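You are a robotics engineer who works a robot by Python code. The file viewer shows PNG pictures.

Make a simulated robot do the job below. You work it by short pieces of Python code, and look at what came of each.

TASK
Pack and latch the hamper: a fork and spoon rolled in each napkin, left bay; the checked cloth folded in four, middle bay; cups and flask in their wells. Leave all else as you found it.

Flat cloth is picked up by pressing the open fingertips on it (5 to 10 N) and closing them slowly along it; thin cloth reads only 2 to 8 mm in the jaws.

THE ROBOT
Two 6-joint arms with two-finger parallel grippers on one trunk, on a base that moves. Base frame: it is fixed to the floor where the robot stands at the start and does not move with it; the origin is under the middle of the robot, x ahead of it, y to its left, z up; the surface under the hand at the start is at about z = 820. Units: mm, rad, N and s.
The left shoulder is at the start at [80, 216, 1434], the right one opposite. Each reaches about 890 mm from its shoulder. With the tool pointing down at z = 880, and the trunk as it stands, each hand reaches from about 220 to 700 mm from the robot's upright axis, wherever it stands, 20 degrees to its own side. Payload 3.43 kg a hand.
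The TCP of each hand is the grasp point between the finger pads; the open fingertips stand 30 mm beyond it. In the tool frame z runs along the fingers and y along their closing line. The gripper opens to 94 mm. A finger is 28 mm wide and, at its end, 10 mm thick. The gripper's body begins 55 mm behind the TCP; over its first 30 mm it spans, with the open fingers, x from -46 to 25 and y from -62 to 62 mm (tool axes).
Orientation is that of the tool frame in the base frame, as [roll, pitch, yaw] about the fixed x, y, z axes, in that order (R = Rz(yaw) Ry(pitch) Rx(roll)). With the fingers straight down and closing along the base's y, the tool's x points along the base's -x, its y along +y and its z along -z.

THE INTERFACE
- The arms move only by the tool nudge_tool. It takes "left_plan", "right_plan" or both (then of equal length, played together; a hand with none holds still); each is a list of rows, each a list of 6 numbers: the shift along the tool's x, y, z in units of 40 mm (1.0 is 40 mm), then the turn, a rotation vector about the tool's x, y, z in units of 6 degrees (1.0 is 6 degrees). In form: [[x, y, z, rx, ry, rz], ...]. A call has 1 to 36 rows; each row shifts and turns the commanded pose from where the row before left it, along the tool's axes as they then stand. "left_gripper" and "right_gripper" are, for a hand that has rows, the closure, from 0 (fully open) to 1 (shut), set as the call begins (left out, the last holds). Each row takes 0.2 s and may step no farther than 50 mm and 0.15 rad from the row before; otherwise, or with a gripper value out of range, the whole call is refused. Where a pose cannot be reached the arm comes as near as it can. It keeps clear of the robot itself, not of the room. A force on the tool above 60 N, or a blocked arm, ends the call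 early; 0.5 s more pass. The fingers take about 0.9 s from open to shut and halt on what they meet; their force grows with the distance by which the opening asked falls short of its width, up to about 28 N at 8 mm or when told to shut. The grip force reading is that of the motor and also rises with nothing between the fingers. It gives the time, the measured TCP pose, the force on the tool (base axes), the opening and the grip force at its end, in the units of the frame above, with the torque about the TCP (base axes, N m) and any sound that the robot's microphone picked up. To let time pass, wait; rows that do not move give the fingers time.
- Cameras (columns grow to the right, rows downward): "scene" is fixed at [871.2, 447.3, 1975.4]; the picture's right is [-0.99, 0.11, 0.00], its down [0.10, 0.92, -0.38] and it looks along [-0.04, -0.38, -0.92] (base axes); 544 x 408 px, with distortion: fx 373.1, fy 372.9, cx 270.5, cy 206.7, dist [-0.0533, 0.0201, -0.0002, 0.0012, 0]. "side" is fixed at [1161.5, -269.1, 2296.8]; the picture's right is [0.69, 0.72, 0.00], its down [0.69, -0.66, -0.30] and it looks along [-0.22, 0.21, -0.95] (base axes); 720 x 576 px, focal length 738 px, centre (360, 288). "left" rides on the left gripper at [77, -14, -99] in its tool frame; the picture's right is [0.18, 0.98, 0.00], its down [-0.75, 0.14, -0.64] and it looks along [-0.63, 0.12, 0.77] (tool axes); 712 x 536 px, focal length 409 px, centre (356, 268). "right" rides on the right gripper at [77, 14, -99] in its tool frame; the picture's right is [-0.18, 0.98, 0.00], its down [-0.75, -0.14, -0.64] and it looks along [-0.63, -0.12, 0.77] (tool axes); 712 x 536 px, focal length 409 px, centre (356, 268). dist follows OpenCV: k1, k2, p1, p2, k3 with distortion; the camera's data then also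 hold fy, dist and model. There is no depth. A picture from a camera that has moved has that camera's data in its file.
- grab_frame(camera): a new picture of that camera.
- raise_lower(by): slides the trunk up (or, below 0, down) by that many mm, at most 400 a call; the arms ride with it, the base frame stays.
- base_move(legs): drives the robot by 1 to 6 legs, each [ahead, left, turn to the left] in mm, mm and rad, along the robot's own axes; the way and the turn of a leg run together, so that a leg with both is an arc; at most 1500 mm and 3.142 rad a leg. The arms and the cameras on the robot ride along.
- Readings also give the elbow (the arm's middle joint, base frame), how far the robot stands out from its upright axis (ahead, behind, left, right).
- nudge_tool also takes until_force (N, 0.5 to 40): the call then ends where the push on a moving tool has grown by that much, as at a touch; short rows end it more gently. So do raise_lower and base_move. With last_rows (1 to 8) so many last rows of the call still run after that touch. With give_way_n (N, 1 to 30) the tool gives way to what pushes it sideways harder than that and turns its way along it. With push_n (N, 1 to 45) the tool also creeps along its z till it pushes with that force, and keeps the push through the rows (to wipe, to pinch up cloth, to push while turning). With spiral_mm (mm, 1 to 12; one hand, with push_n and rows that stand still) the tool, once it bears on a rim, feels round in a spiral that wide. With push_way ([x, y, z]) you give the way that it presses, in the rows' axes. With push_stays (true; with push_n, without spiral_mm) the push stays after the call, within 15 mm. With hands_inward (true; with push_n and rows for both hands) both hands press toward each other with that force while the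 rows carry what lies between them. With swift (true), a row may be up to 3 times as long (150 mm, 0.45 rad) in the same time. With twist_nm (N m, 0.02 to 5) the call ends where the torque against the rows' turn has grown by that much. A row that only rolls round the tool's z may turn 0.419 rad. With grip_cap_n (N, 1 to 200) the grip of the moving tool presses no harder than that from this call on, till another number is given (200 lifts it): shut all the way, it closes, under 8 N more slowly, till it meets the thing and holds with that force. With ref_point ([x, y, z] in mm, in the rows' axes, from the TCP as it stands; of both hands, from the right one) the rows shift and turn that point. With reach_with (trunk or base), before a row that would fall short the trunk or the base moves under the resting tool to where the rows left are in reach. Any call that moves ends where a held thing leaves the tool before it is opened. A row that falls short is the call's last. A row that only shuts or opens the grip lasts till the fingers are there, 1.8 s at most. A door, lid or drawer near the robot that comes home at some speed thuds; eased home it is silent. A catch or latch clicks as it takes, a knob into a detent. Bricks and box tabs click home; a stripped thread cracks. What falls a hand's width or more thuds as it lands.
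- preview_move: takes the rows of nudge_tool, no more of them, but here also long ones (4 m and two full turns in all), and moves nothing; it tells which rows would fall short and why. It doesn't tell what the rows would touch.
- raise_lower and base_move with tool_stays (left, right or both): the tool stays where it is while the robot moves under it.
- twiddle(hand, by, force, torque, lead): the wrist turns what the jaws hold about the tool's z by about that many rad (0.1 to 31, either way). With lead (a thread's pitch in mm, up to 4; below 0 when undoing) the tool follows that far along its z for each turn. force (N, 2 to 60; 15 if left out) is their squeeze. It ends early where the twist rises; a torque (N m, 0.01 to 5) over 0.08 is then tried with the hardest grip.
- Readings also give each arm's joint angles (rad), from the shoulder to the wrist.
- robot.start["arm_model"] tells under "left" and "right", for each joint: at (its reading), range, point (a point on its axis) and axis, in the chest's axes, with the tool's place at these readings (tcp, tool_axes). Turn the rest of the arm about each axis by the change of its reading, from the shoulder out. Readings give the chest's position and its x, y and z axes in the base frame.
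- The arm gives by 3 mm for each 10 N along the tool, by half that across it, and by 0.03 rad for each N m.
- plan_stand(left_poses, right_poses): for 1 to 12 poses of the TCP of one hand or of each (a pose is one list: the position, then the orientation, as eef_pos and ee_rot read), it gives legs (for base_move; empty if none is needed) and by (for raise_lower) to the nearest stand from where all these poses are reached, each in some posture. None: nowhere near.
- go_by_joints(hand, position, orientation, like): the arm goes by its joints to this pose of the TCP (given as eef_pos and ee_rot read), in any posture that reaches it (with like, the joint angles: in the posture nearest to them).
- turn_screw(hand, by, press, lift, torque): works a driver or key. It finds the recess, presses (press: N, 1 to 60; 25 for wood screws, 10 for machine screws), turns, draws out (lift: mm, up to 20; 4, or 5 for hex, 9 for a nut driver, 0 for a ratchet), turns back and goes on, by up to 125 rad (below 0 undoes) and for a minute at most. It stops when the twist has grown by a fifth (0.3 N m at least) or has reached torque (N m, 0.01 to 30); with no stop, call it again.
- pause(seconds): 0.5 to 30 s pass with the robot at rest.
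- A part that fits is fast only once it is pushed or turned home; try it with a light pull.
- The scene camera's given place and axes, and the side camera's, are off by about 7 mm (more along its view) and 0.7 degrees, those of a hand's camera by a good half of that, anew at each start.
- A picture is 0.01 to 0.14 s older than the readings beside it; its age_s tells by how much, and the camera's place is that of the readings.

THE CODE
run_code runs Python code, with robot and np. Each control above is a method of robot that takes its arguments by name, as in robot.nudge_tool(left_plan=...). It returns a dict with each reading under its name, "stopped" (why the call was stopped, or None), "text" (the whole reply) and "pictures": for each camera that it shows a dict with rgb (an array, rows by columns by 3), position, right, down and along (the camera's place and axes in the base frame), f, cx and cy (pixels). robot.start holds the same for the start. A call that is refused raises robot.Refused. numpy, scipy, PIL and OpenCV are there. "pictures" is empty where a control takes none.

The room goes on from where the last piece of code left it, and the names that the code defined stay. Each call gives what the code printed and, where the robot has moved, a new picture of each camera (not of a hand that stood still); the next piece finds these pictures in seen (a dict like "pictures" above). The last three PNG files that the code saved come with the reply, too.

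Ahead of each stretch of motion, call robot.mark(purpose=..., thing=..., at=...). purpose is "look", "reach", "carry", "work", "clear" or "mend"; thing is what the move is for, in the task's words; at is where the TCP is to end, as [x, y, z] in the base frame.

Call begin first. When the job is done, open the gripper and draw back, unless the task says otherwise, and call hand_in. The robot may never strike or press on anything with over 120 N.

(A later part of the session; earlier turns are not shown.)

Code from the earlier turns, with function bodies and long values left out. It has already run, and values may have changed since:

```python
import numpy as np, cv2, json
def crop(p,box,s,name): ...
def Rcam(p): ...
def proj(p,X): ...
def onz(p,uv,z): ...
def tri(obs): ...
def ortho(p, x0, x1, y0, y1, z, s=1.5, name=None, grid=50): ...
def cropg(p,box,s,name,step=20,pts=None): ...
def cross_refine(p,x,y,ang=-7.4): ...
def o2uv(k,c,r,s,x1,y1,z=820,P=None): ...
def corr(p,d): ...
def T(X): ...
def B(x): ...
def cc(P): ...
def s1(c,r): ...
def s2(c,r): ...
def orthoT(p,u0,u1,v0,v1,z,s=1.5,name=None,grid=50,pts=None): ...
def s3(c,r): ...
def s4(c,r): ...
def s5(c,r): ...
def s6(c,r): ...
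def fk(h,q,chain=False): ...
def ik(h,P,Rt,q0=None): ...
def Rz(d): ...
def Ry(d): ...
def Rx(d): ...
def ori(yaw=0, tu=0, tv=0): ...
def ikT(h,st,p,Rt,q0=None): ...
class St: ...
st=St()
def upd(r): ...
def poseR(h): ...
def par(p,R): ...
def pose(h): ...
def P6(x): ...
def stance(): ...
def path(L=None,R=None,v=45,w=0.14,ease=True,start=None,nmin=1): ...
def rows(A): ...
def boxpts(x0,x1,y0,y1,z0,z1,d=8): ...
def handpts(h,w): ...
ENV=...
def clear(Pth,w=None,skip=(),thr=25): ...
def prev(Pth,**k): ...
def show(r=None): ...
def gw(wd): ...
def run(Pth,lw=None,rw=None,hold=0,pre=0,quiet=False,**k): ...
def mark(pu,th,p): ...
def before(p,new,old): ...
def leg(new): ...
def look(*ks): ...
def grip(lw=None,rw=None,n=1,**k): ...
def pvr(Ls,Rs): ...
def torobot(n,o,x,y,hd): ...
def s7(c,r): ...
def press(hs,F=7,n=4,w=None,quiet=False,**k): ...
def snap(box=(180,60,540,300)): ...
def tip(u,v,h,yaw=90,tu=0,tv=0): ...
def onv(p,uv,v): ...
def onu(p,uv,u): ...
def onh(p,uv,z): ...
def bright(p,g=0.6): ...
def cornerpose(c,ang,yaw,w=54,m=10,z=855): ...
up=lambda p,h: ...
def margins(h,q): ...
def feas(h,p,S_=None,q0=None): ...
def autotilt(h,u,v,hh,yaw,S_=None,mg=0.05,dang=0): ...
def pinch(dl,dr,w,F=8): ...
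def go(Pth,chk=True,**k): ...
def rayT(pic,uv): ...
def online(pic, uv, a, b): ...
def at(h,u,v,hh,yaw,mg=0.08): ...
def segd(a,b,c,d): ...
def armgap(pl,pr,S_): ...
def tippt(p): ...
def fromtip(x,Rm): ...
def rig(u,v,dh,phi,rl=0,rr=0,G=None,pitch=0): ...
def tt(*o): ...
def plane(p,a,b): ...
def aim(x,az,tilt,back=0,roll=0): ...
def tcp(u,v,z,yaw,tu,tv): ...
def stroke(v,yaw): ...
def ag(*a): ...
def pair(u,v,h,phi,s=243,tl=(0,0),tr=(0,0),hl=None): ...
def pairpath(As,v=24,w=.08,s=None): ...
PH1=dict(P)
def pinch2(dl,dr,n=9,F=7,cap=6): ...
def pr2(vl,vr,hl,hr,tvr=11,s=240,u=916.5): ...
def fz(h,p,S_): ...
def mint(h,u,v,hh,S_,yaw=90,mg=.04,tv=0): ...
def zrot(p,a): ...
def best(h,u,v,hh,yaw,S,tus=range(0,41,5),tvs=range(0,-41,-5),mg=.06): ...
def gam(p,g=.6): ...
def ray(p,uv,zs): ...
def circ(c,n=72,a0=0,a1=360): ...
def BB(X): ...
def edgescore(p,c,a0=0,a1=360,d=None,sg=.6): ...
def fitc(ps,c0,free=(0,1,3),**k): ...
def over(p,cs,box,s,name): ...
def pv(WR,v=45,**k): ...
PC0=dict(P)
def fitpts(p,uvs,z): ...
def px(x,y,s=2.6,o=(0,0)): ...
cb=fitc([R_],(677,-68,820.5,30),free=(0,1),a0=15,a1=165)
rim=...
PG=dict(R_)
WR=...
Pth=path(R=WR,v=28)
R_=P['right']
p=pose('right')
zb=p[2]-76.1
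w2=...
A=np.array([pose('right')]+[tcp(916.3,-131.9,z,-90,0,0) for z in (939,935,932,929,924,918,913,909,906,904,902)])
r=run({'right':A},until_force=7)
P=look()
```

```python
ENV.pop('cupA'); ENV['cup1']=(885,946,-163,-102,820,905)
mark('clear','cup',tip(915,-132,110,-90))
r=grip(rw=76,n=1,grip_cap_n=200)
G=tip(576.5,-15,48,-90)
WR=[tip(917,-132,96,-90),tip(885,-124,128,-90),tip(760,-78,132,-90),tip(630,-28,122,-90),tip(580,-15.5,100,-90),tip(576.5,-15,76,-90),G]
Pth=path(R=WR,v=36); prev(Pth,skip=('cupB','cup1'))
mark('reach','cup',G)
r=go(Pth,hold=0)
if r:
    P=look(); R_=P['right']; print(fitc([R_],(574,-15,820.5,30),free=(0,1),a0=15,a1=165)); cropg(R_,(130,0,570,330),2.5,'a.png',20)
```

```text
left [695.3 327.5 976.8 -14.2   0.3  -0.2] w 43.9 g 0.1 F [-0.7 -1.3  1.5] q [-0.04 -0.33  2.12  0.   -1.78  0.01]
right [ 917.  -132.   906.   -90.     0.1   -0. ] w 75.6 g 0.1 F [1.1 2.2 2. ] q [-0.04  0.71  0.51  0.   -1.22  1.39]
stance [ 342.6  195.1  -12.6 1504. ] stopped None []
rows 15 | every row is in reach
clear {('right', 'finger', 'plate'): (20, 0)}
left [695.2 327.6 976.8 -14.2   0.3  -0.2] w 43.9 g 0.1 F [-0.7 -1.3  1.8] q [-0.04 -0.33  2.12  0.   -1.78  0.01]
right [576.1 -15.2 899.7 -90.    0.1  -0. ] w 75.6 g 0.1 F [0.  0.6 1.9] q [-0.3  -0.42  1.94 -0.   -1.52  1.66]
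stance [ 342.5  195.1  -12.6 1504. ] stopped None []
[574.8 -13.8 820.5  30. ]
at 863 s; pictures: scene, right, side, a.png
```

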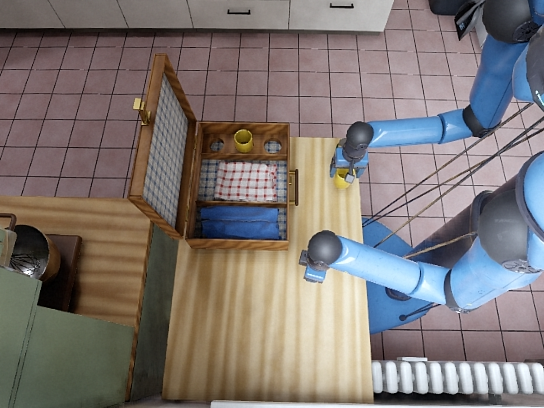

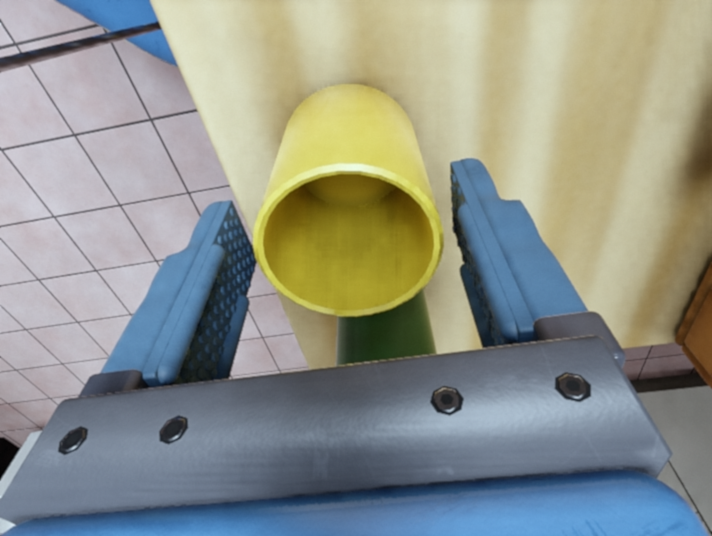

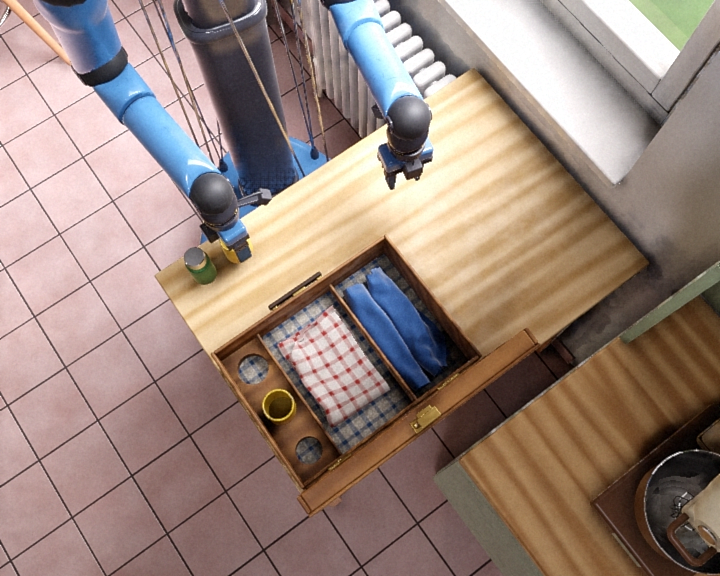

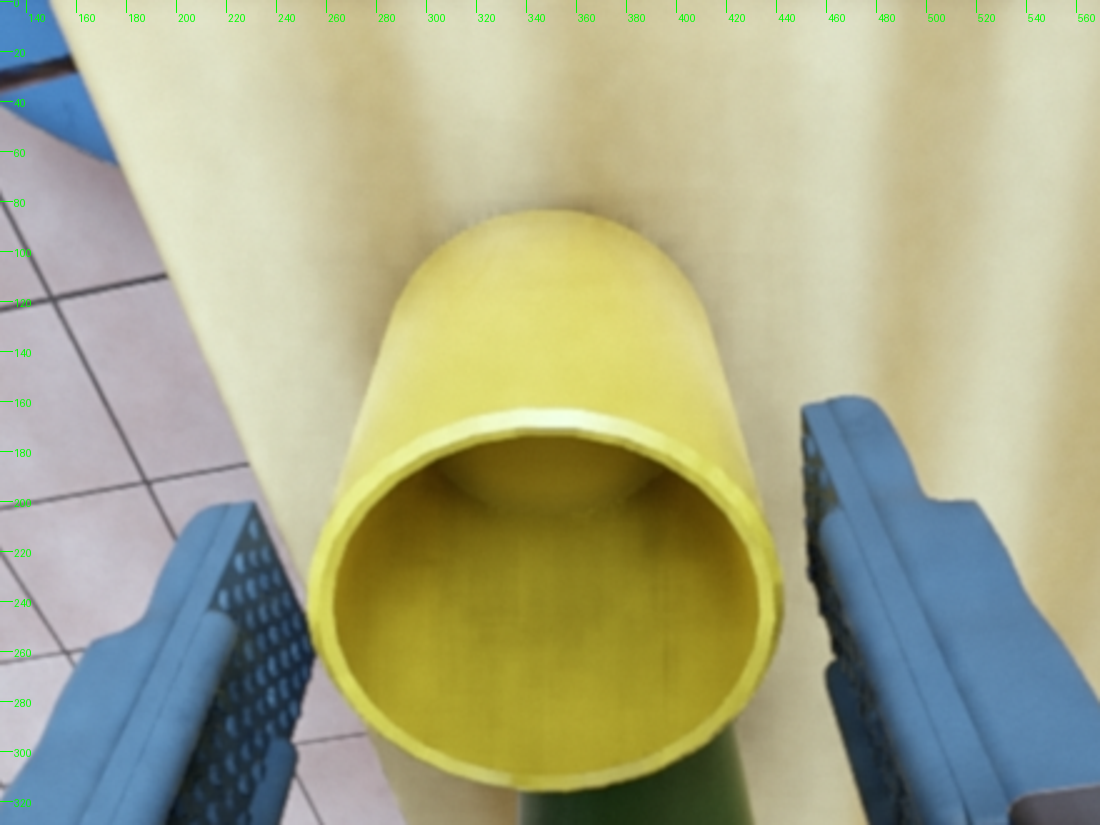

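```python
def toolpt(p,uv,pp,x=None,z=None):
    Rm=ori(*pp[3:]); o=Rm.T@(T(p['position'])-pp[:3]); d=Rm.T@T(ray(p,uv))
    t=(x-o[0])/d[0] if x is not None else (z-o[2])/d[2]; return np.round(o+t*d,1)
pp=pose('right'); print(st.r['right_width']/2)
cropg(R_,(430,140,660,380),4.5,'a.png',10)
for nm,uv in [('tip inner',(451,162)),('tip outer',(479,161)),('step in',(498,200)),('step outer',(519,201)),('mid outer',(538,245)),('base outer',(586,314)),('pad inner',(457,210)),('base inner',(500,335))]:
    print(nm,toolpt(R_,uv,pp,x=14),toolpt(R_,uv,pp,x=11))
print('front wall inner top',[np.round(onh(PC0['right'],uv,921),1) for uv in [(563,120),(553,215)]],[np.round(onh(PC0['right'],uv,921),1) for uv in [(549,120),(540,210)]])
```

```text
37.8
tip inner [14.  36.3 28.4] [11.  37.3 34.1]
tip outer [14.  45.  25.7] [11.  46.3 31.4]
step in [14.  44.5  1.1] [11.  45.8  5.7]
step outer [14.  49.6 -1. ] [11.  51.2  3.4]
mid outer [ 14.   48.  -20.9] [ 11.   49.5 -17.4]
base outer [ 14.   49.5 -43.9] [ 11.   51.  -41.4]
pad inner [14.  32.7 -0.6] [11.  33.5  3.9]
base inner [ 14.   32.2 -46.4] [ 11.  33. -44.]
front wall inner top [array([763.9, -58.3, 921. ]), array([ 765.4, -102.5,  921. ])] [array([758.6, -57.3, 921. ]), array([759.3, -98.7, 921. ])]
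at 863 s; pictures: a.png
```

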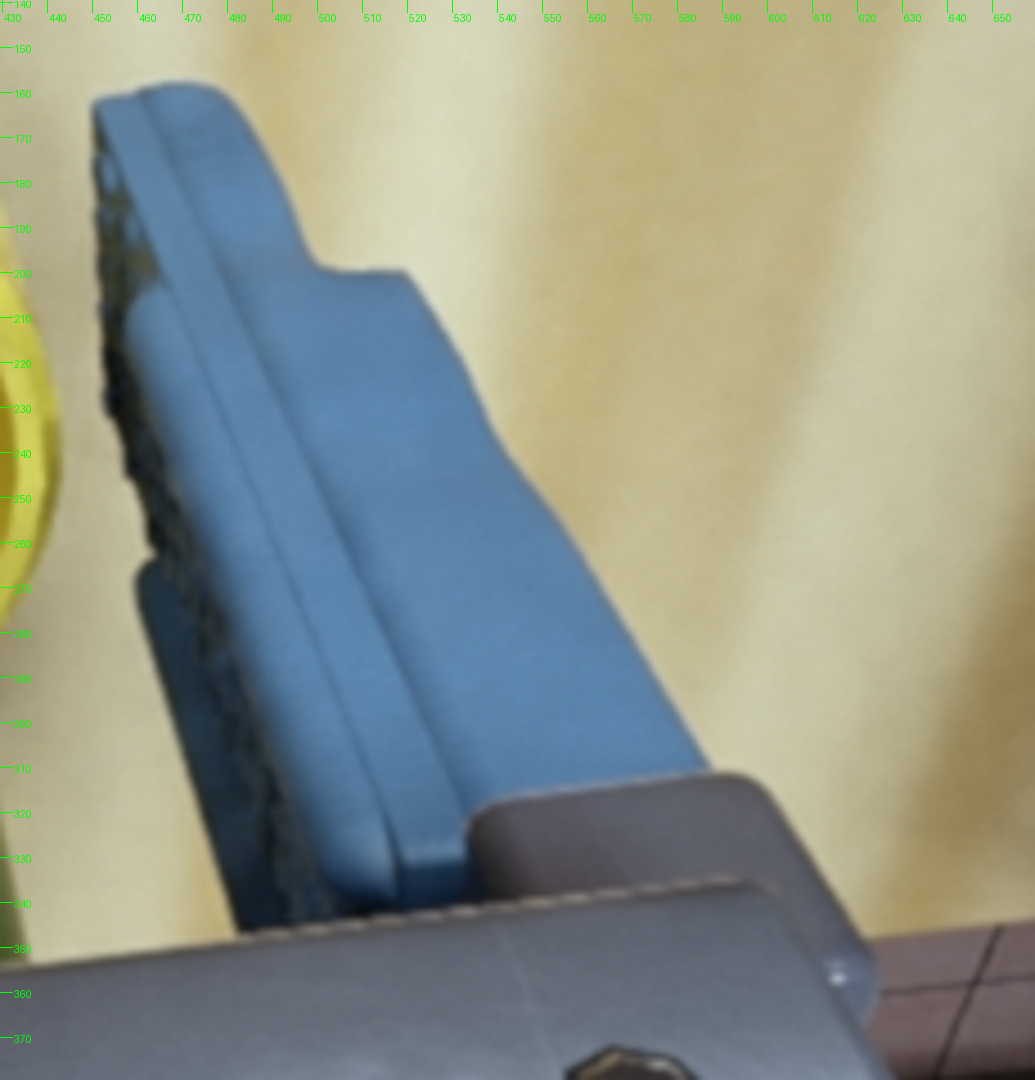

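```python
p=pose('right')
r=run({'right':np.array([p,p+P6((1.6,.8,0))])},rw=0,grip_cap_n=14,hold=6)
off=pose('right')[2]-820.5; print('off',off)
ENV.pop('cupB')
WR=[tip(579,-15,90,-90),tip(610,-32,145,-90),tip(690,-82,166,-90),tip(770,-118,166,-90),tip(812,-131,158,-90),tip(818.3,-132,130,-90),tip(818.3,-132,95,-90)]
Pth=path(R=WR,v=28); prev(Pth)
print([np.round(tippt(p)).tolist() for p in Pth['right'][1:]])
mark('carry','cup',tip(818,-132,58,-90))
if 55<st.r['right_width']<63:
    r=go(Pth,hold=2)
    if r:
        P=look(); R_=P['right']; cropg(gam(R_,.8),(130,0,570,330),2.5,'a.png',20)
        zb=pose('right')[2]-off
        print('cup bottom',fitc([R_],(815,-131,zb,30),free=(0,1),a0=25,a1=155),'well',fitc([R_],(815,-131,855,31.3),free=(0,1),a0=20,a1=160))
```

```text
left [695.2 327.6 976.8 -14.2   0.3  -0.2] w 43.9 g 0.1 F [-0.9 -1.3  1.8] q [-0.04 -0.33  2.12  0.   -1.78  0.01]
right [577.9 -14.  899.9 -90.    0.1  -0. ] w 59.4 g 13.9 F [0.1 0.2 1. ] q [-0.31 -0.41  1.94 -0.   -1.52  1.66]
stance [ 342.4  195.1  -12.6 1504. ] stopped None []
off 79.39999999999998
rows 16 | every row is in reach
clear {('right', 'finger', 'hamN'): (12, 16)}
[[578.0, -14.0, 883.0], [579.0, -15.0, 910.0], [586.0, -19.0, 936.0], [600.0, -27.0, 958.0], [620.0, -38.0, 971.0], [642.0, -52.0, 979.0], [664.0, -67.0, 985.0], [687.0, -81.0, 987.0], [711.0, -93.0, 987.0], [736.0, -104.0, 987.0], [761.0, -115.0, 987.0], [786.0, -124.0, 986.0], [811.0, -131.0, 980.0], [818.0, -132.0, 954.0], [818.0, -132.0, 927.0], [818.0, -132.0, 916.0]]
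left [695.3 327.5 976.7 -14.2   0.3  -0.2] w 43.9 g 0.1 F [-0.9 -1.1  1.8] q [-0.04 -0.33  2.12  0.   -1.78  0.01]
right [ 818.7 -131.8  945.   -90.    -0.3    0. ] w 59.4 g 13.9 F [0.9 1.2 0.4] q [ 0.    0.28  1.35 -0.   -1.64  1.35]
stance [ 342.7  195.1  -12.6 1504. ] stopped None []
cup bottom [ 815.1 -131.3  865.6   30. ] well [ 815.1 -130.9  855.    31.3]
at 869 s; pictures: scene, right, side, a.png
```

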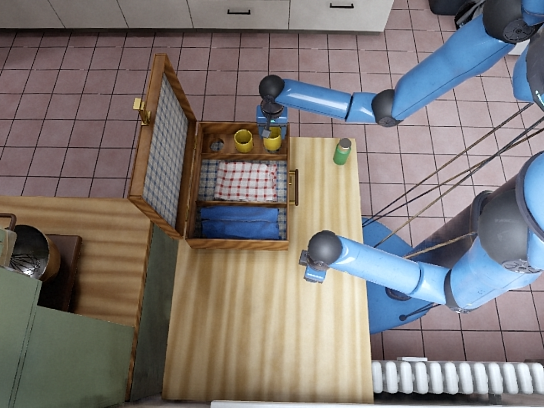

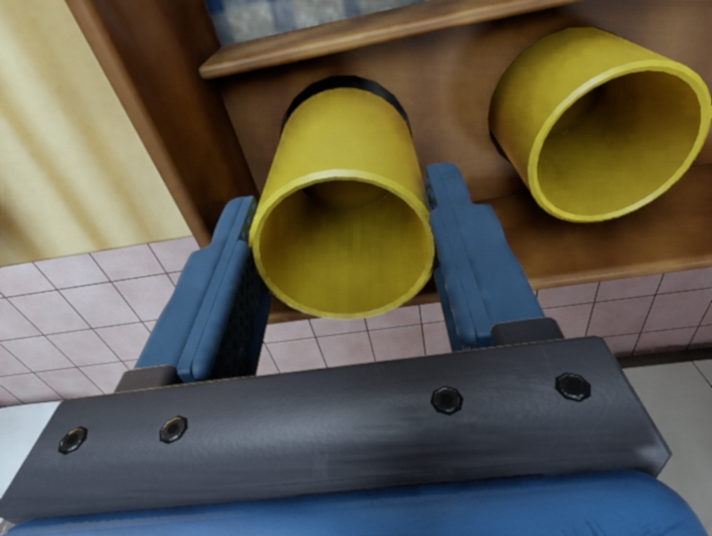

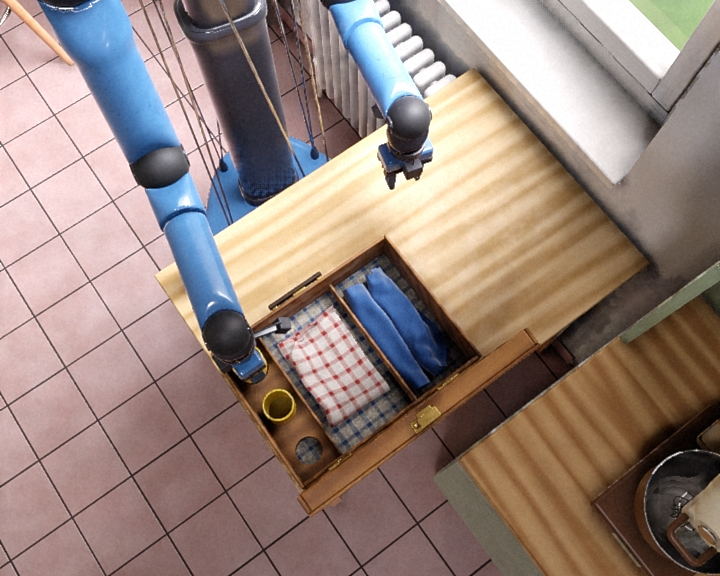

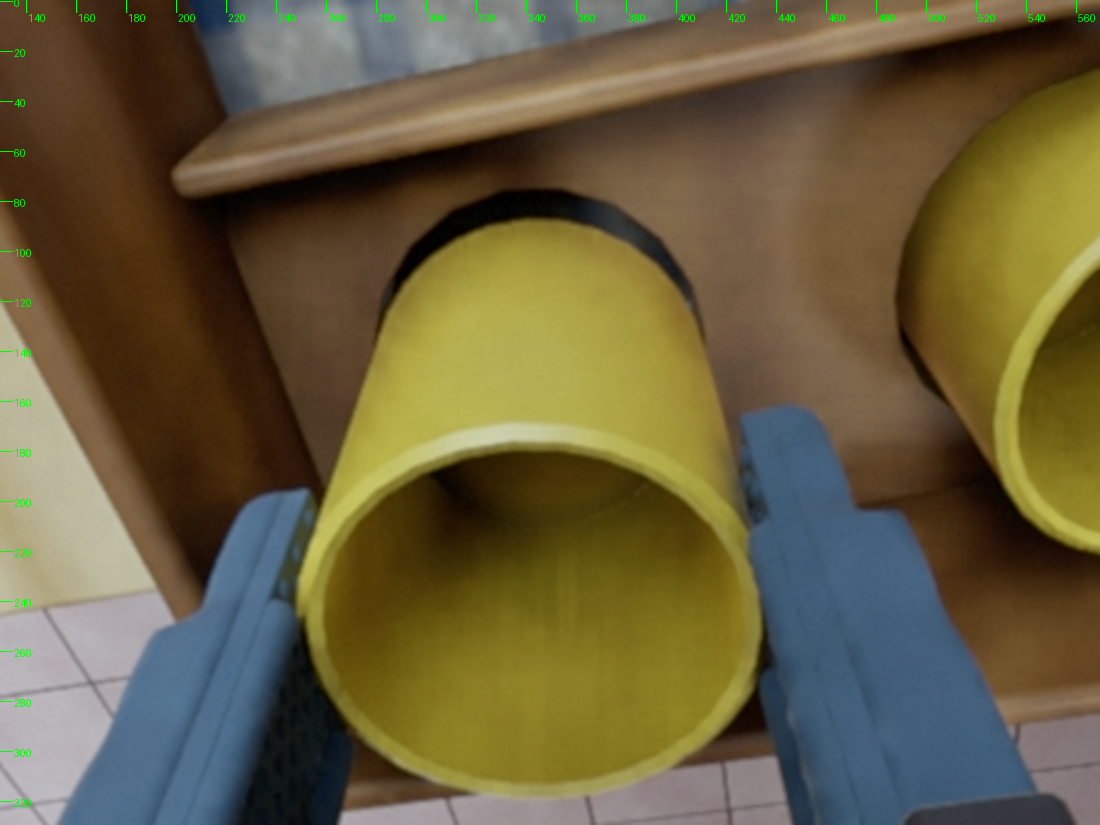

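```python
p=pose('right')
A=np.array([p]+[np.r_[p[0]-.2,p[1]+.2,z,p[3:]] for z in (941,937,934,930,924,918,913,910,908,906,904)])
r=run({'right':A},until_force=7)
P=look(); Ss,Sc=P['side'],P['scene']
cropg(Ss,(178,238,222,290),16,'a.png',5); cropg(Sc,(328,130,358,170),20,'b.png',5)
print([ (z,np.round(onh(Ss,(193.4,256.3),z),1)) for z in (918,922,926,930,934)])
print(fitc([PG],(576,-101,820.5,24.5),a0=0,a1=120))
```

```text
left [695.5 327.4 976.6 -14.2   0.3  -0.2] w 43.9 g 0.0 F [-0.7 -0.5  1.7] q [-0.04 -0.33  2.12  0.   -1.78  0.01]
right [ 819.2 -131.4  909.6  -90.    -0.1    0. ] w 59.4 g 13.5 F [2.  2.7 2.2] q [ 0.    0.29  1.23 -0.   -1.52  1.35]
stance [ 343.   194.9  -12.6 1503.9] stopped stopped in row 11 (right hand): the force on the tool changed by as much as was asked; the commanded pose now lies on the row's line, as far along as the tool got []
[(918, array([ 574.3, -102.5,  918. ])), (922, array([ 576.1, -102.6,  922. ])), (926, array([ 577.9, -102.7,  926. ])), (930, array([ 579.6, -102.7,  930. ])), (934, array([ 581.4, -102.8,  934. ]))]
[ 575.5 -100.1  820.5   23.4]
at 871 s; pictures: scene, right, side, a.png, b.png
```

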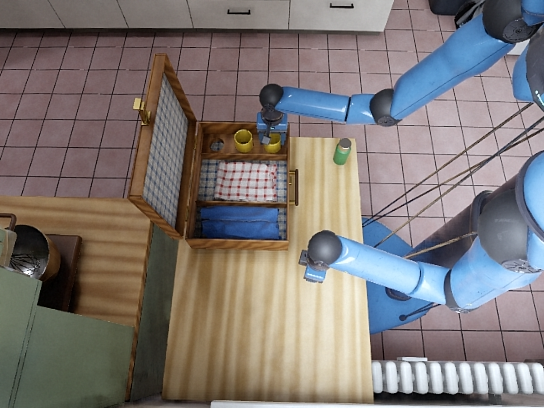

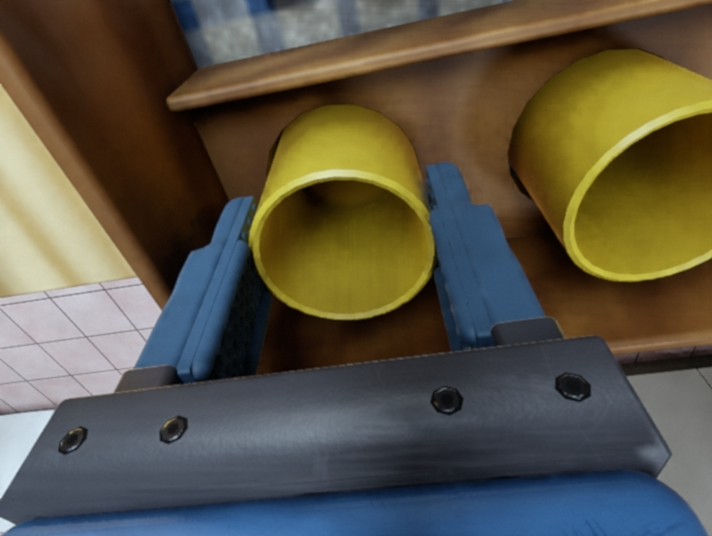

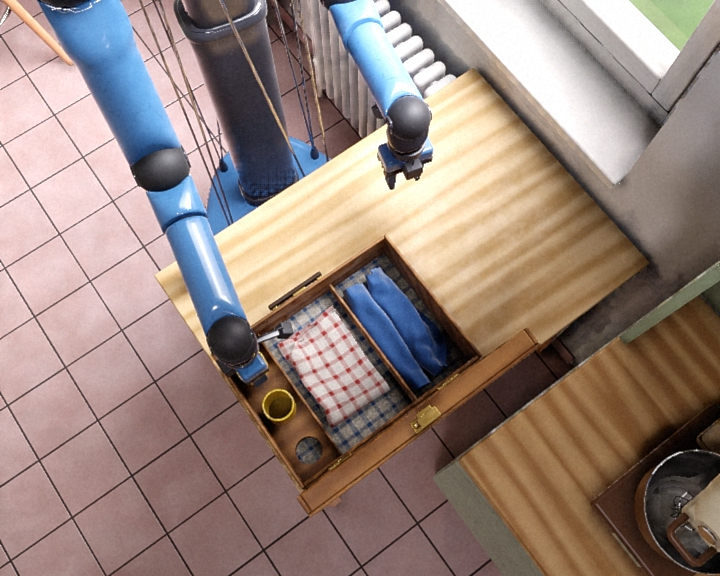

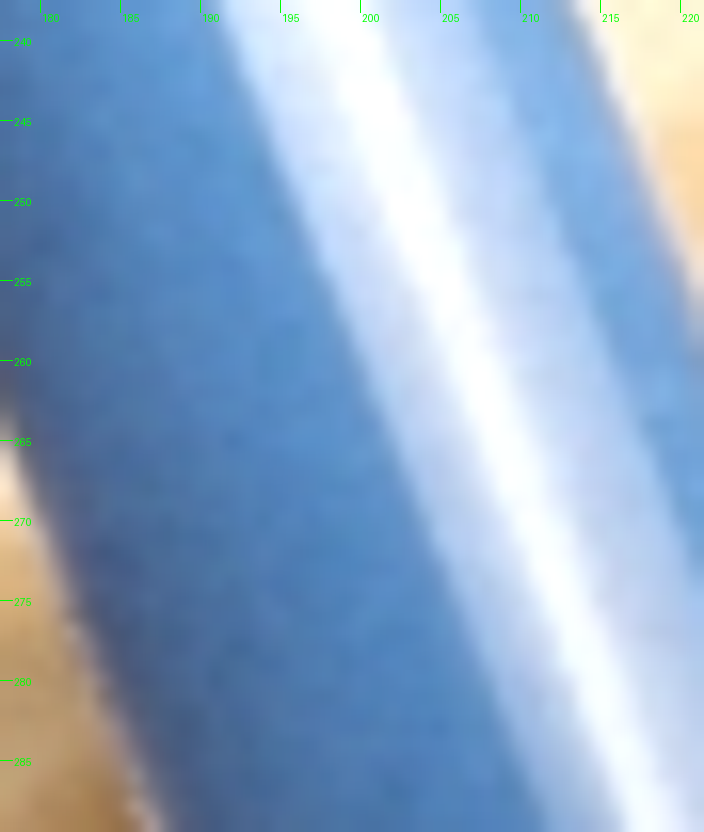

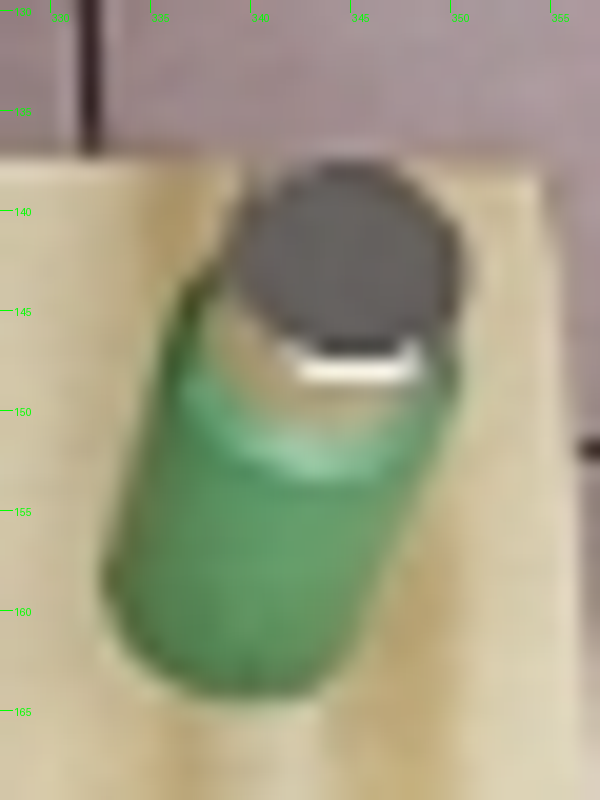

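```python
def avg(cam,n=8):
    ims=[]
    for i in range(n):
        look(cam); ims.append(st.pics[cam]['rgb'].astype(float))
    q=dict(st.pics[cam]); q['rgb']=np.mean(ims,0).round().astype('uint8'); q.pop('_g',None); return q
SsA=avg('side'); ScA=avg('scene')
cropg(gam(SsA,.85),(398,392,452,444),18,'a.png',5); cropg(ScA,(125,88,165,135),22,'b.png',5)
print(type(PH1), PH1.keys() if isinstance(PH1,dict) else '')
```

```text
<class 'dict'> dict_keys(['scene', 'right', 'left', 'side'])
at 871 s; pictures: a.png, b.png
```

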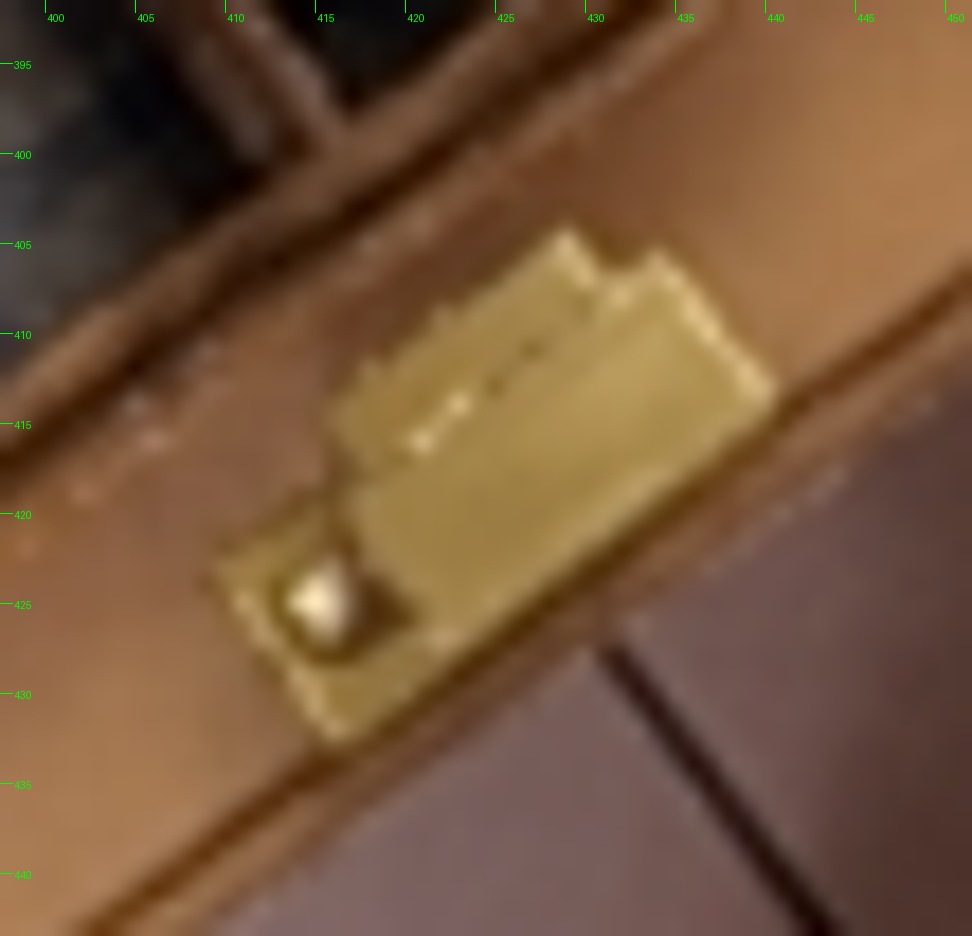

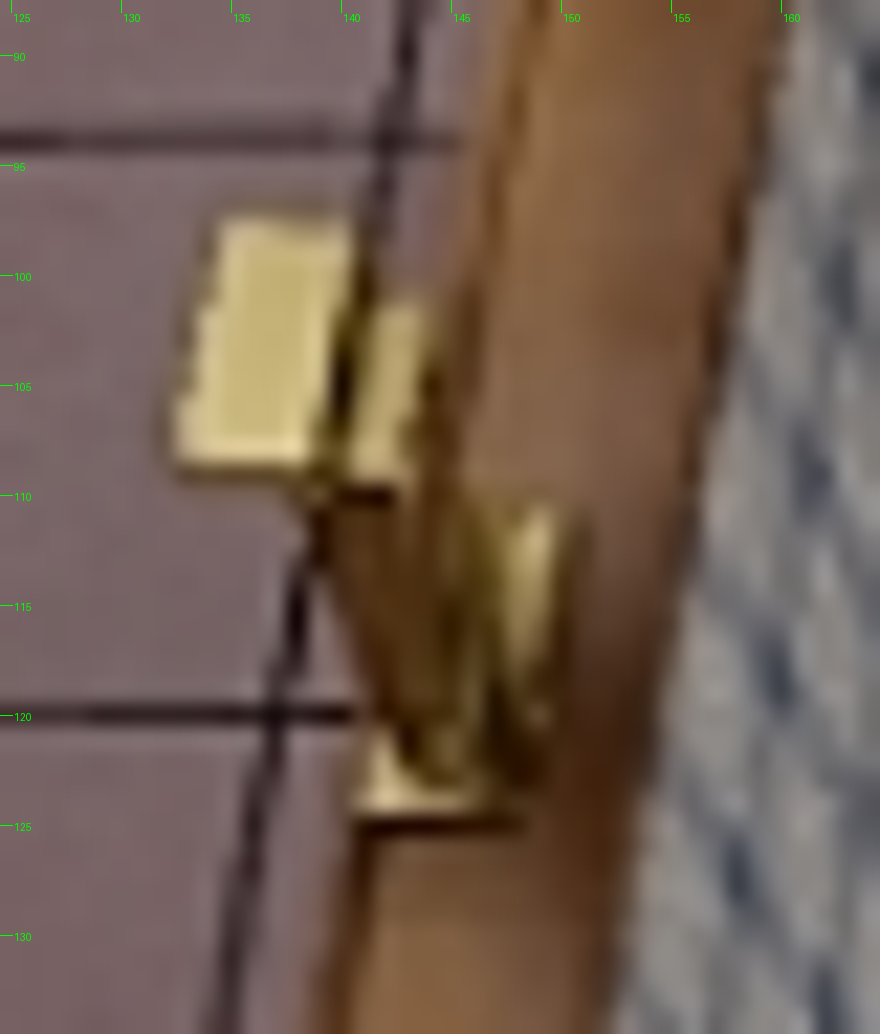

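```python
for nm,a,b in [('tab +u+v',(440.5,413),(132.5,108.4)),('tab -u+v',(434,405.7),(139,108.6)),('tab +u-v',(422.3,427),(134.5,97.5)),('hook -u+v',(429,404.5),(142.8,109.3)),('hook -u-v',(416,414.5),(144.2,101.3)),('base -u-v',(409.3,423),(149.5,110.5)),('pin -v',(415.3,425),(148.7,111))]:
    print(nm,tt((SsA,a),(ScA,b)))
print('base +u-v',[np.round(onh(SsA,(416.3,432.7),z),1) for z in (1225,1230,1235)], 'base +u+v',[np.round(onh(ScA,(141,124.3),z),1) for z in (1225,1230,1235)])
cropg(gam(SsA,.85),(280,310,560,530),4,'a.png',10); cropg(ScA,(115,40,215,255),5,'b.png',10)
cropg(gam(PH1['left'],.85),(0,0,712,536),1.5,'c.png',40)
```

```text
tab +u+v (array([1130. ,   44. , 1289.9]), array([0.3, 0.3]))
tab -u+v (array([1116.4,   43. , 1287.7]), array([0.2, 0.2]))
tab +u-v (array([1130.7,   12.8, 1288.8]), array([0.6, 0.6]))
hook -u+v (array([1110.6,   39.6, 1280.6]), array([0.3, 0.3]))
hook -u-v (array([1111. ,   16.9, 1280.2]), array([0.2, 0.2]))
base -u-v (array([1112.6,    8.5, 1234.7]), array([0.8, 0.8]))
pin -v (array([1117. ,   12. , 1235.3]), array([2.6, 2.6]))
base +u-v [array([1128.2,    9.1, 1225. ]), array([1128.5,    8.5, 1230. ]), array([1128.7,    7.9, 1235. ])] base +u+v [array([1131.9,   42.3, 1225. ]), array([1129.7,   45.7, 1230. ]), array([1127.6,   49.1, 1235. ])]
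at 871 s; pictures: a.png, b.png, c.png
```

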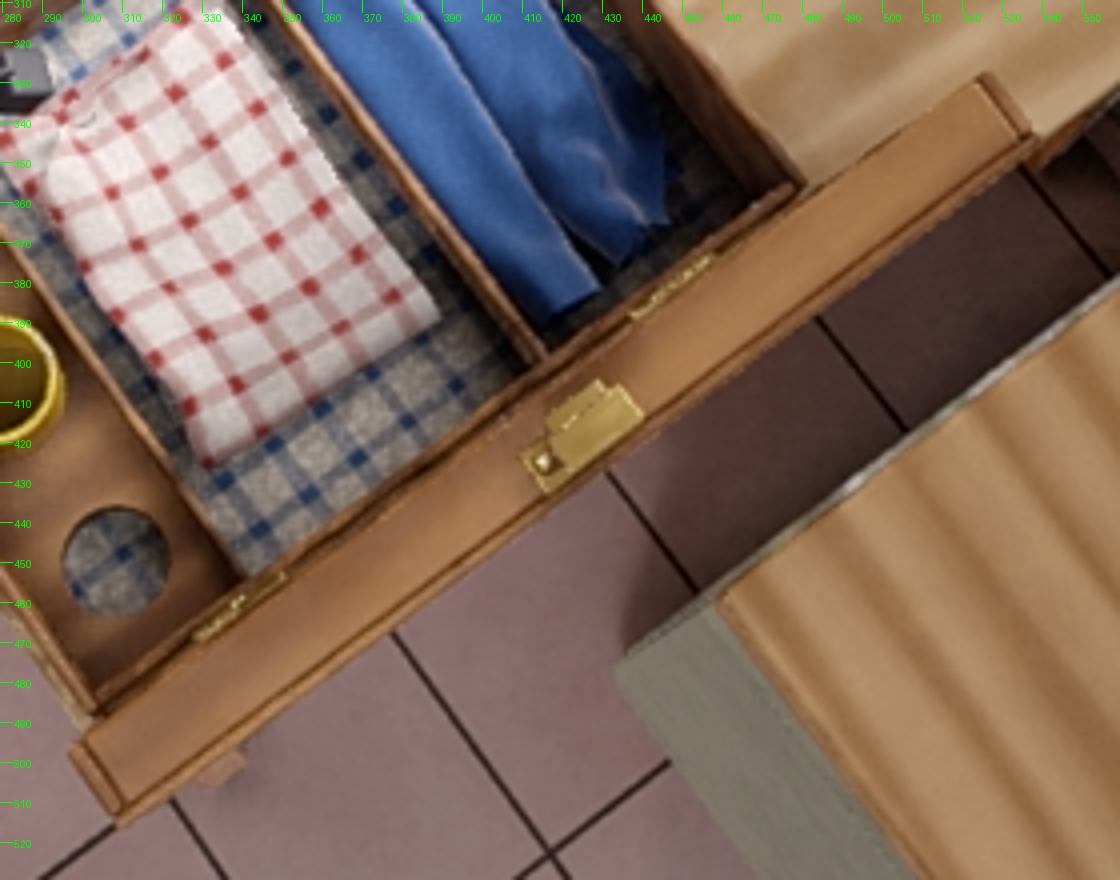

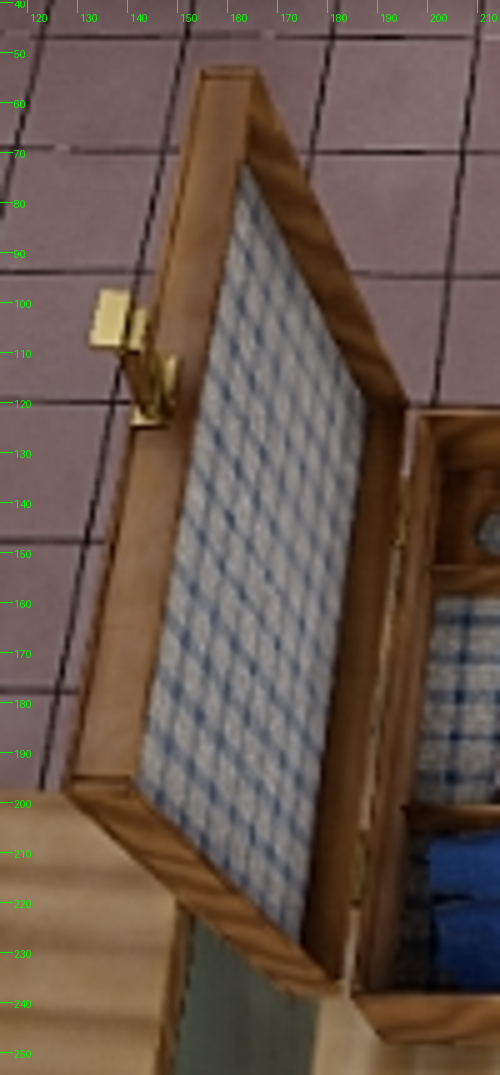

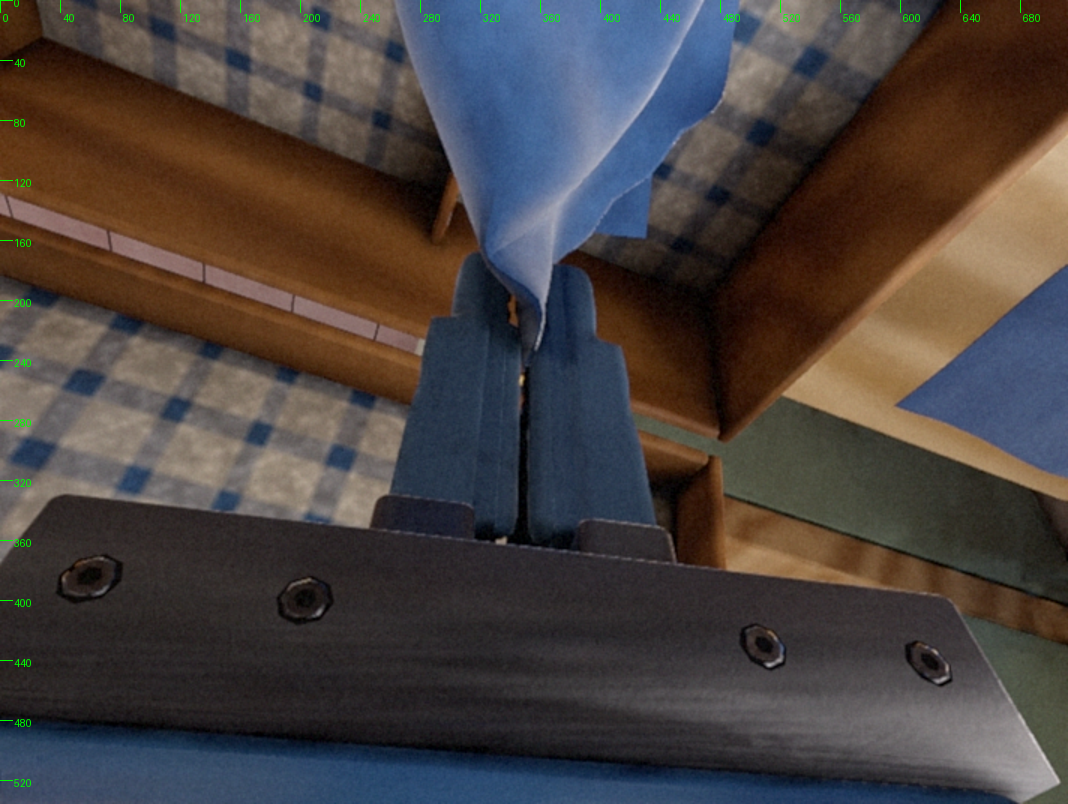

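```python
def oncyl(p,uv,c,r):
    o=T(p['position']); d=T(ray(p,uv)); q=o[:2]-np.array(c); a=d[:2]@d[:2]; b=2*q@d[:2]; cc_=q@q-r*r; t=(-b-np.sqrt(b*b-4*a*cc_))/(2*a); return np.round(o+t*d,1)
R0=PC0['right']; c=(575.8,-100.9)
print('cap top',oncyl(R0,px(385,637),c,20),'cap foot',oncyl(R0,px(420,577),c,20),'shoulder foot',oncyl(R0,px(440,540),c,24.5))
S_=stance()
def fl(u,v,h,az,t=16): return aim(np.array([u,v,821+h])+3*np.array([np.cos(np.radians(az)),np.sin(np.radians(az)),0]),az,t)
for a in [(578.7,-101.5,93,-75),(578.7,-101.5,140,-75),(620,-105,190,-60),(700,-115,208,-35),(780,-125,210,-18),(900,-131,208,-9),(1014.7,-131.5,200,-9),(1014.7,-131.5,140,-9),(1014.7,-131.5,103,-9)]:
    print(a,fz('right',fl(*a),S_),np.round(feas('right',fl(*a),S_)[0],2))
```

```text
cap top [579.7 -81.3 925.6] cap foot [578.9 -81.1 906.4] shoulder foot [582.6 -77.4 900. ]
(578.7, -101.5, 93, -75) (0.0, 0.48, 4) [-0.17 -0.47  0.    2.08 -0.27 -1.53  1.26]
(578.7, -101.5, 140, -75) (0.0, 0.34, 4) [-0.17 -0.47  0.    2.23 -0.27 -1.67  1.22]
(620, -105, 190, -60) (0.0, 0.22, 4) [-0.13 -0.36  0.    2.31 -0.23 -1.79  0.89]
(700, -115, 208, -35) (0.0, 0.21, 4) [-0.05 -0.15  0.    2.21 -0.12 -1.8   0.4 ]
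(780, -125, 210, -18) (0.0, 0.24, 4) [-0.01  0.05  0.    1.99 -0.03 -1.77  0.1 ]
(900, -131, 208, -9) (0.0, 0.36, 4) [-0.03  0.36  0.    1.57  0.01 -1.65 -0.03]
(1014.7, -131.5, 200, -9) (0.0, 0.63, 4) [-0.07  0.72  0.    0.93 -0.   -1.38  0.01]
(1014.7, -131.5, 140, -9) (0.0, 0.63, 2) [-0.07  0.76  0.    0.66 -0.   -1.15  0.01]
(1014.7, -131.5, 103, -9) (1.1, 0.18, 2) [-0.07  0.93  0.    0.22 -0.   -0.86  0.01]
at 871 s; pictures: none, as the robot has not moved
```

```python
for t in (10,12,14,18,22,25):
    print(t,[(ch,round(float(feas('right',fl(1014.7,-131.5,101,-9,t),(S_[0],S_[1],S_[2],ch))[0][3]),2)) for ch in (1504,1480,1460,1440,1420)],[fz('right',fl(*a,t),S_)[:2] for a in [(700,-115,208,-35),(780,-125,210,-18)]])
```

```text
10 [(1504, 0.22), (1480, 0.22), (1460, 0.3), (1440, 0.55), (1420, 0.67)] [(0.0, 0.09), (0.0, 0.13)]
12 [(1504, 0.22), (1480, 0.22), (1460, 0.5), (1440, 0.65), (1420, 0.75)] [(0.0, 0.13), (0.0, 0.16)]
14 [(1504, 0.22), (1480, 0.43), (1460, 0.61), (1440, 0.73), (1420, 0.82)] [(0.0, 0.17), (0.0, 0.2)]
18 [(1504, 0.4), (1480, 0.64), (1460, 0.76), (1440, 0.86), (1420, 0.93)] [(0.0, 0.25), (0.0, 0.28)]
22 [(1504, 0.61), (1480, 0.77), (1460, 0.87), (1440, 0.95), (1420, 1.02)] [(0.0, 0.33), (0.0, 0.36)]
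25 [(1504, 0.7), (1480, 0.84), (1460, 0.93), (1440, 1.01), (1420, 1.08)] [(0.0, 0.31), (0.0, 0.42)]
at 871 s; pictures: none, as the robot has not moved
```

```python
ENV['cup2']=(787,848,-163,-102,820,905); ENV['flask']=(554,603,-126,-77,820,926)
FT=12
mark('clear','cup',tip(819,-131,120,-90))
r=grip(rw=66,n=1,grip_cap_n=200)
G=fl(578.7,-101.5,92,-78,FT)
WR=[tip(819.3,-131.4,98,-90),tip(800,-129,128,-90,0,-1),fl(690,-113,140,-83,7),fl(598,-103,134,-79,FT),fl(579.5,-101.5,116,-78,FT),G]
Pth=path(R=WR,v=34); prev(Pth,skip=('cup2',))
print([np.round(tippt(p)).tolist() for p in Pth['right'][1:]])
mark('reach','flask',G)
r=go(Pth,hold=0)
if r:
    P=look(); R_=P['right']; cropg(R_,(130,0,570,330),2.5,'a.png',20)
```

```text
left [695.2 327.6 976.8 -14.2   0.3  -0.2] w 43.9 g 0.1 F [-0.7 -0.4  1.7] q [-0.04 -0.33  2.12  0.   -1.78  0.01]
right [ 818.5 -131.2  909.2  -90.    -0.    -0.1] w 66.2 g 0.0 F [1.5 3.3 1. ] q [ 0.    0.29  1.23 -0.   -1.52  1.35]
stance [ 342.5  195.1  -12.6 1504. ] stopped None []
rows 12 | every row is in reach
clear {('right', 'finger', 'hamN'): (2, 0), ('right', 'finger', 'plate'): (24, 0), ('right', 'finger', 'cup1'): (16, 0), ('right', 'finger', 'flask'): (5, 12)}
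[[819.0, -131.0, 895.0], [818.0, -131.0, 925.0], [800.0, -129.0, 949.0], [771.0, -125.0, 955.0], [741.0, -122.0, 959.0], [711.0, -118.0, 961.0], [681.0, -115.0, 961.0], [650.0, -111.0, 960.0], [620.0, -108.0, 958.0], [591.0, -105.0, 952.0], [580.0, -104.0, 925.0], [579.0, -104.0, 913.0]]
left [695.2 327.6 976.8 -14.2   0.3  -0.2] w 43.9 g 0.1 F [-0.4 -0.6  1.7] q [-0.04 -0.33  2.12  0.   -1.78  0.01]
right [577.5 -99.  943.1 -77.6   2.3 -11.7] w 66.2 g 0.1 F [-0.5  0.8  1.3] q [-0.09 -0.44  2.08 -0.2  -1.57  1.23]
stance [ 342.5  195.1  -12.6 1504. ] stopped None []
at 875 s; pictures: scene, right, side, a.png
```

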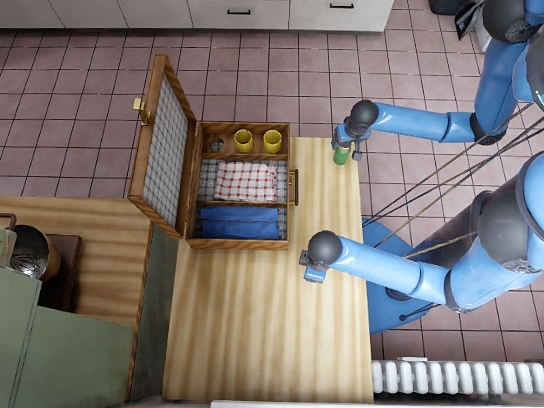

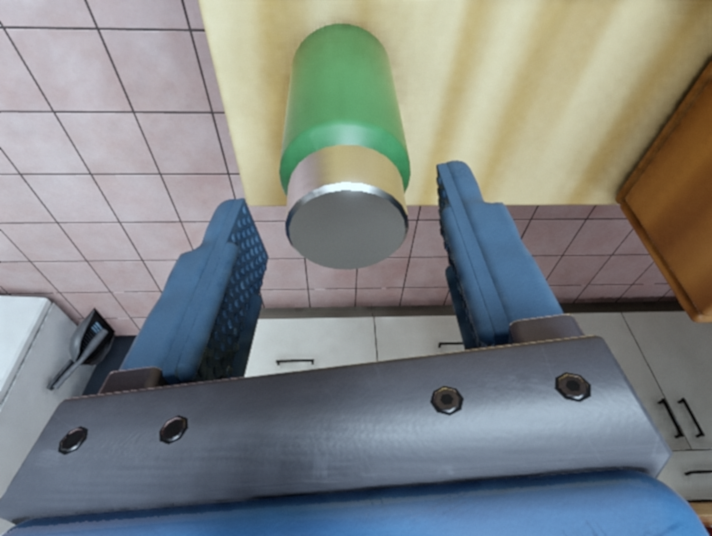

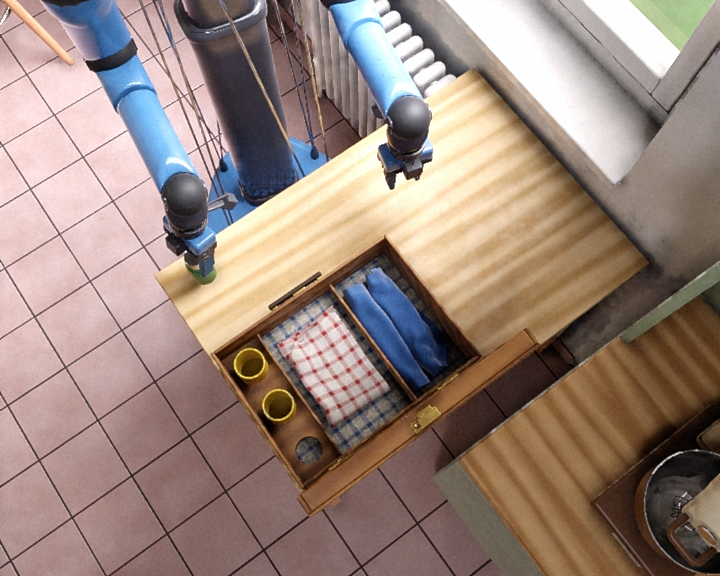

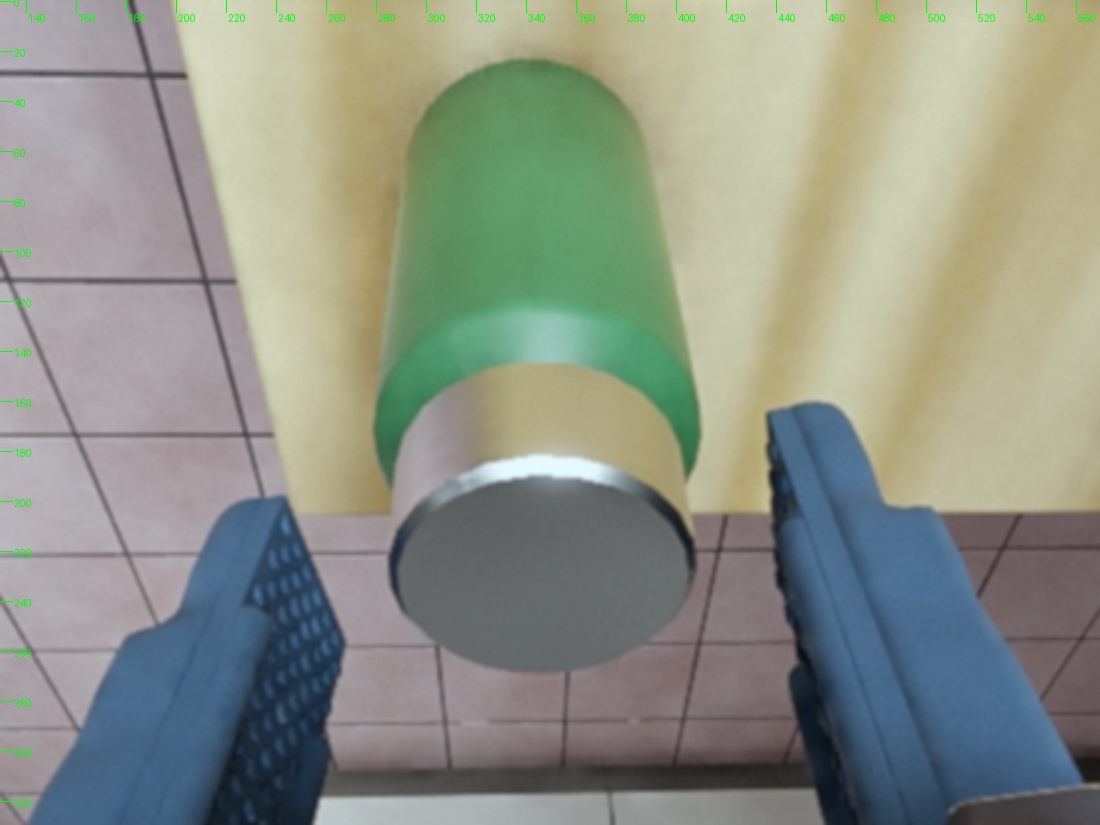

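```python
R_=P['right']
cb=fitc([R_],(575.5,-101,820.5,24.3),free=(0,1),a0=30,a1=170); ct=fitc([R_],(575.5,-101,925,20),free=(0,1,3)); print('bottom',cb,'cap',ct)
p=pose('right'); Rm=ori(*p[3:]); e=Rm.T@(np.r_[ct[:3]]-p[:3]); print('cap in tool',np.round(e,1))
dy=float(np.clip(e[1]+2.6,-3,3)); tgt=p+P6(Rm[:,1]*dy)+P6((0,0,-3))
r=run({'right':np.array([p,tgt])},quiet=True)
r=grip(rw=0,n=2,grip_cap_n=26)
offF=pose('right')[2]-820.5; print('off',offF)
P=look('right'); PF=dict(P['right']); pF=pose('right'); cbF=fitc([PF],(575.5,-101,820.5,24.3),free=(0,1),a0=30,a1=170); eF=ori(*pF[3:]).T@(cbF[:3]-pF[:3]); print(cbF,'bottom in tool',np.round(eF,1))
```

```text
bottom [ 576.2 -100.5  820.5   24.3] cap [ 576.2 -103.   925.    21.4]
cap in tool [ 0.1 -2.  18.5]
left [695.1 327.5 976.9 -14.2   0.3  -0.2] w 43.9 g 0.1 F [-0.4 -0.6  1.5] q [-0.04 -0.33  2.12  0.   -1.78  0.01]
right [578.1 -99.1 940.1 -77.7   2.3 -11.7] w 41.0 g 27.7 F [-0.6  1.2  0.8] q [-0.09 -0.44  2.07 -0.2  -1.56  1.23]
stance [ 342.4  195.   -12.6 1504. ] stopped None []
off 119.60000000000002
[ 575.8 -100.7  820.5   24.3] bottom in tool [ 23.6  -2.2 117.3]
at 877 s; pictures: scene, right, side
```

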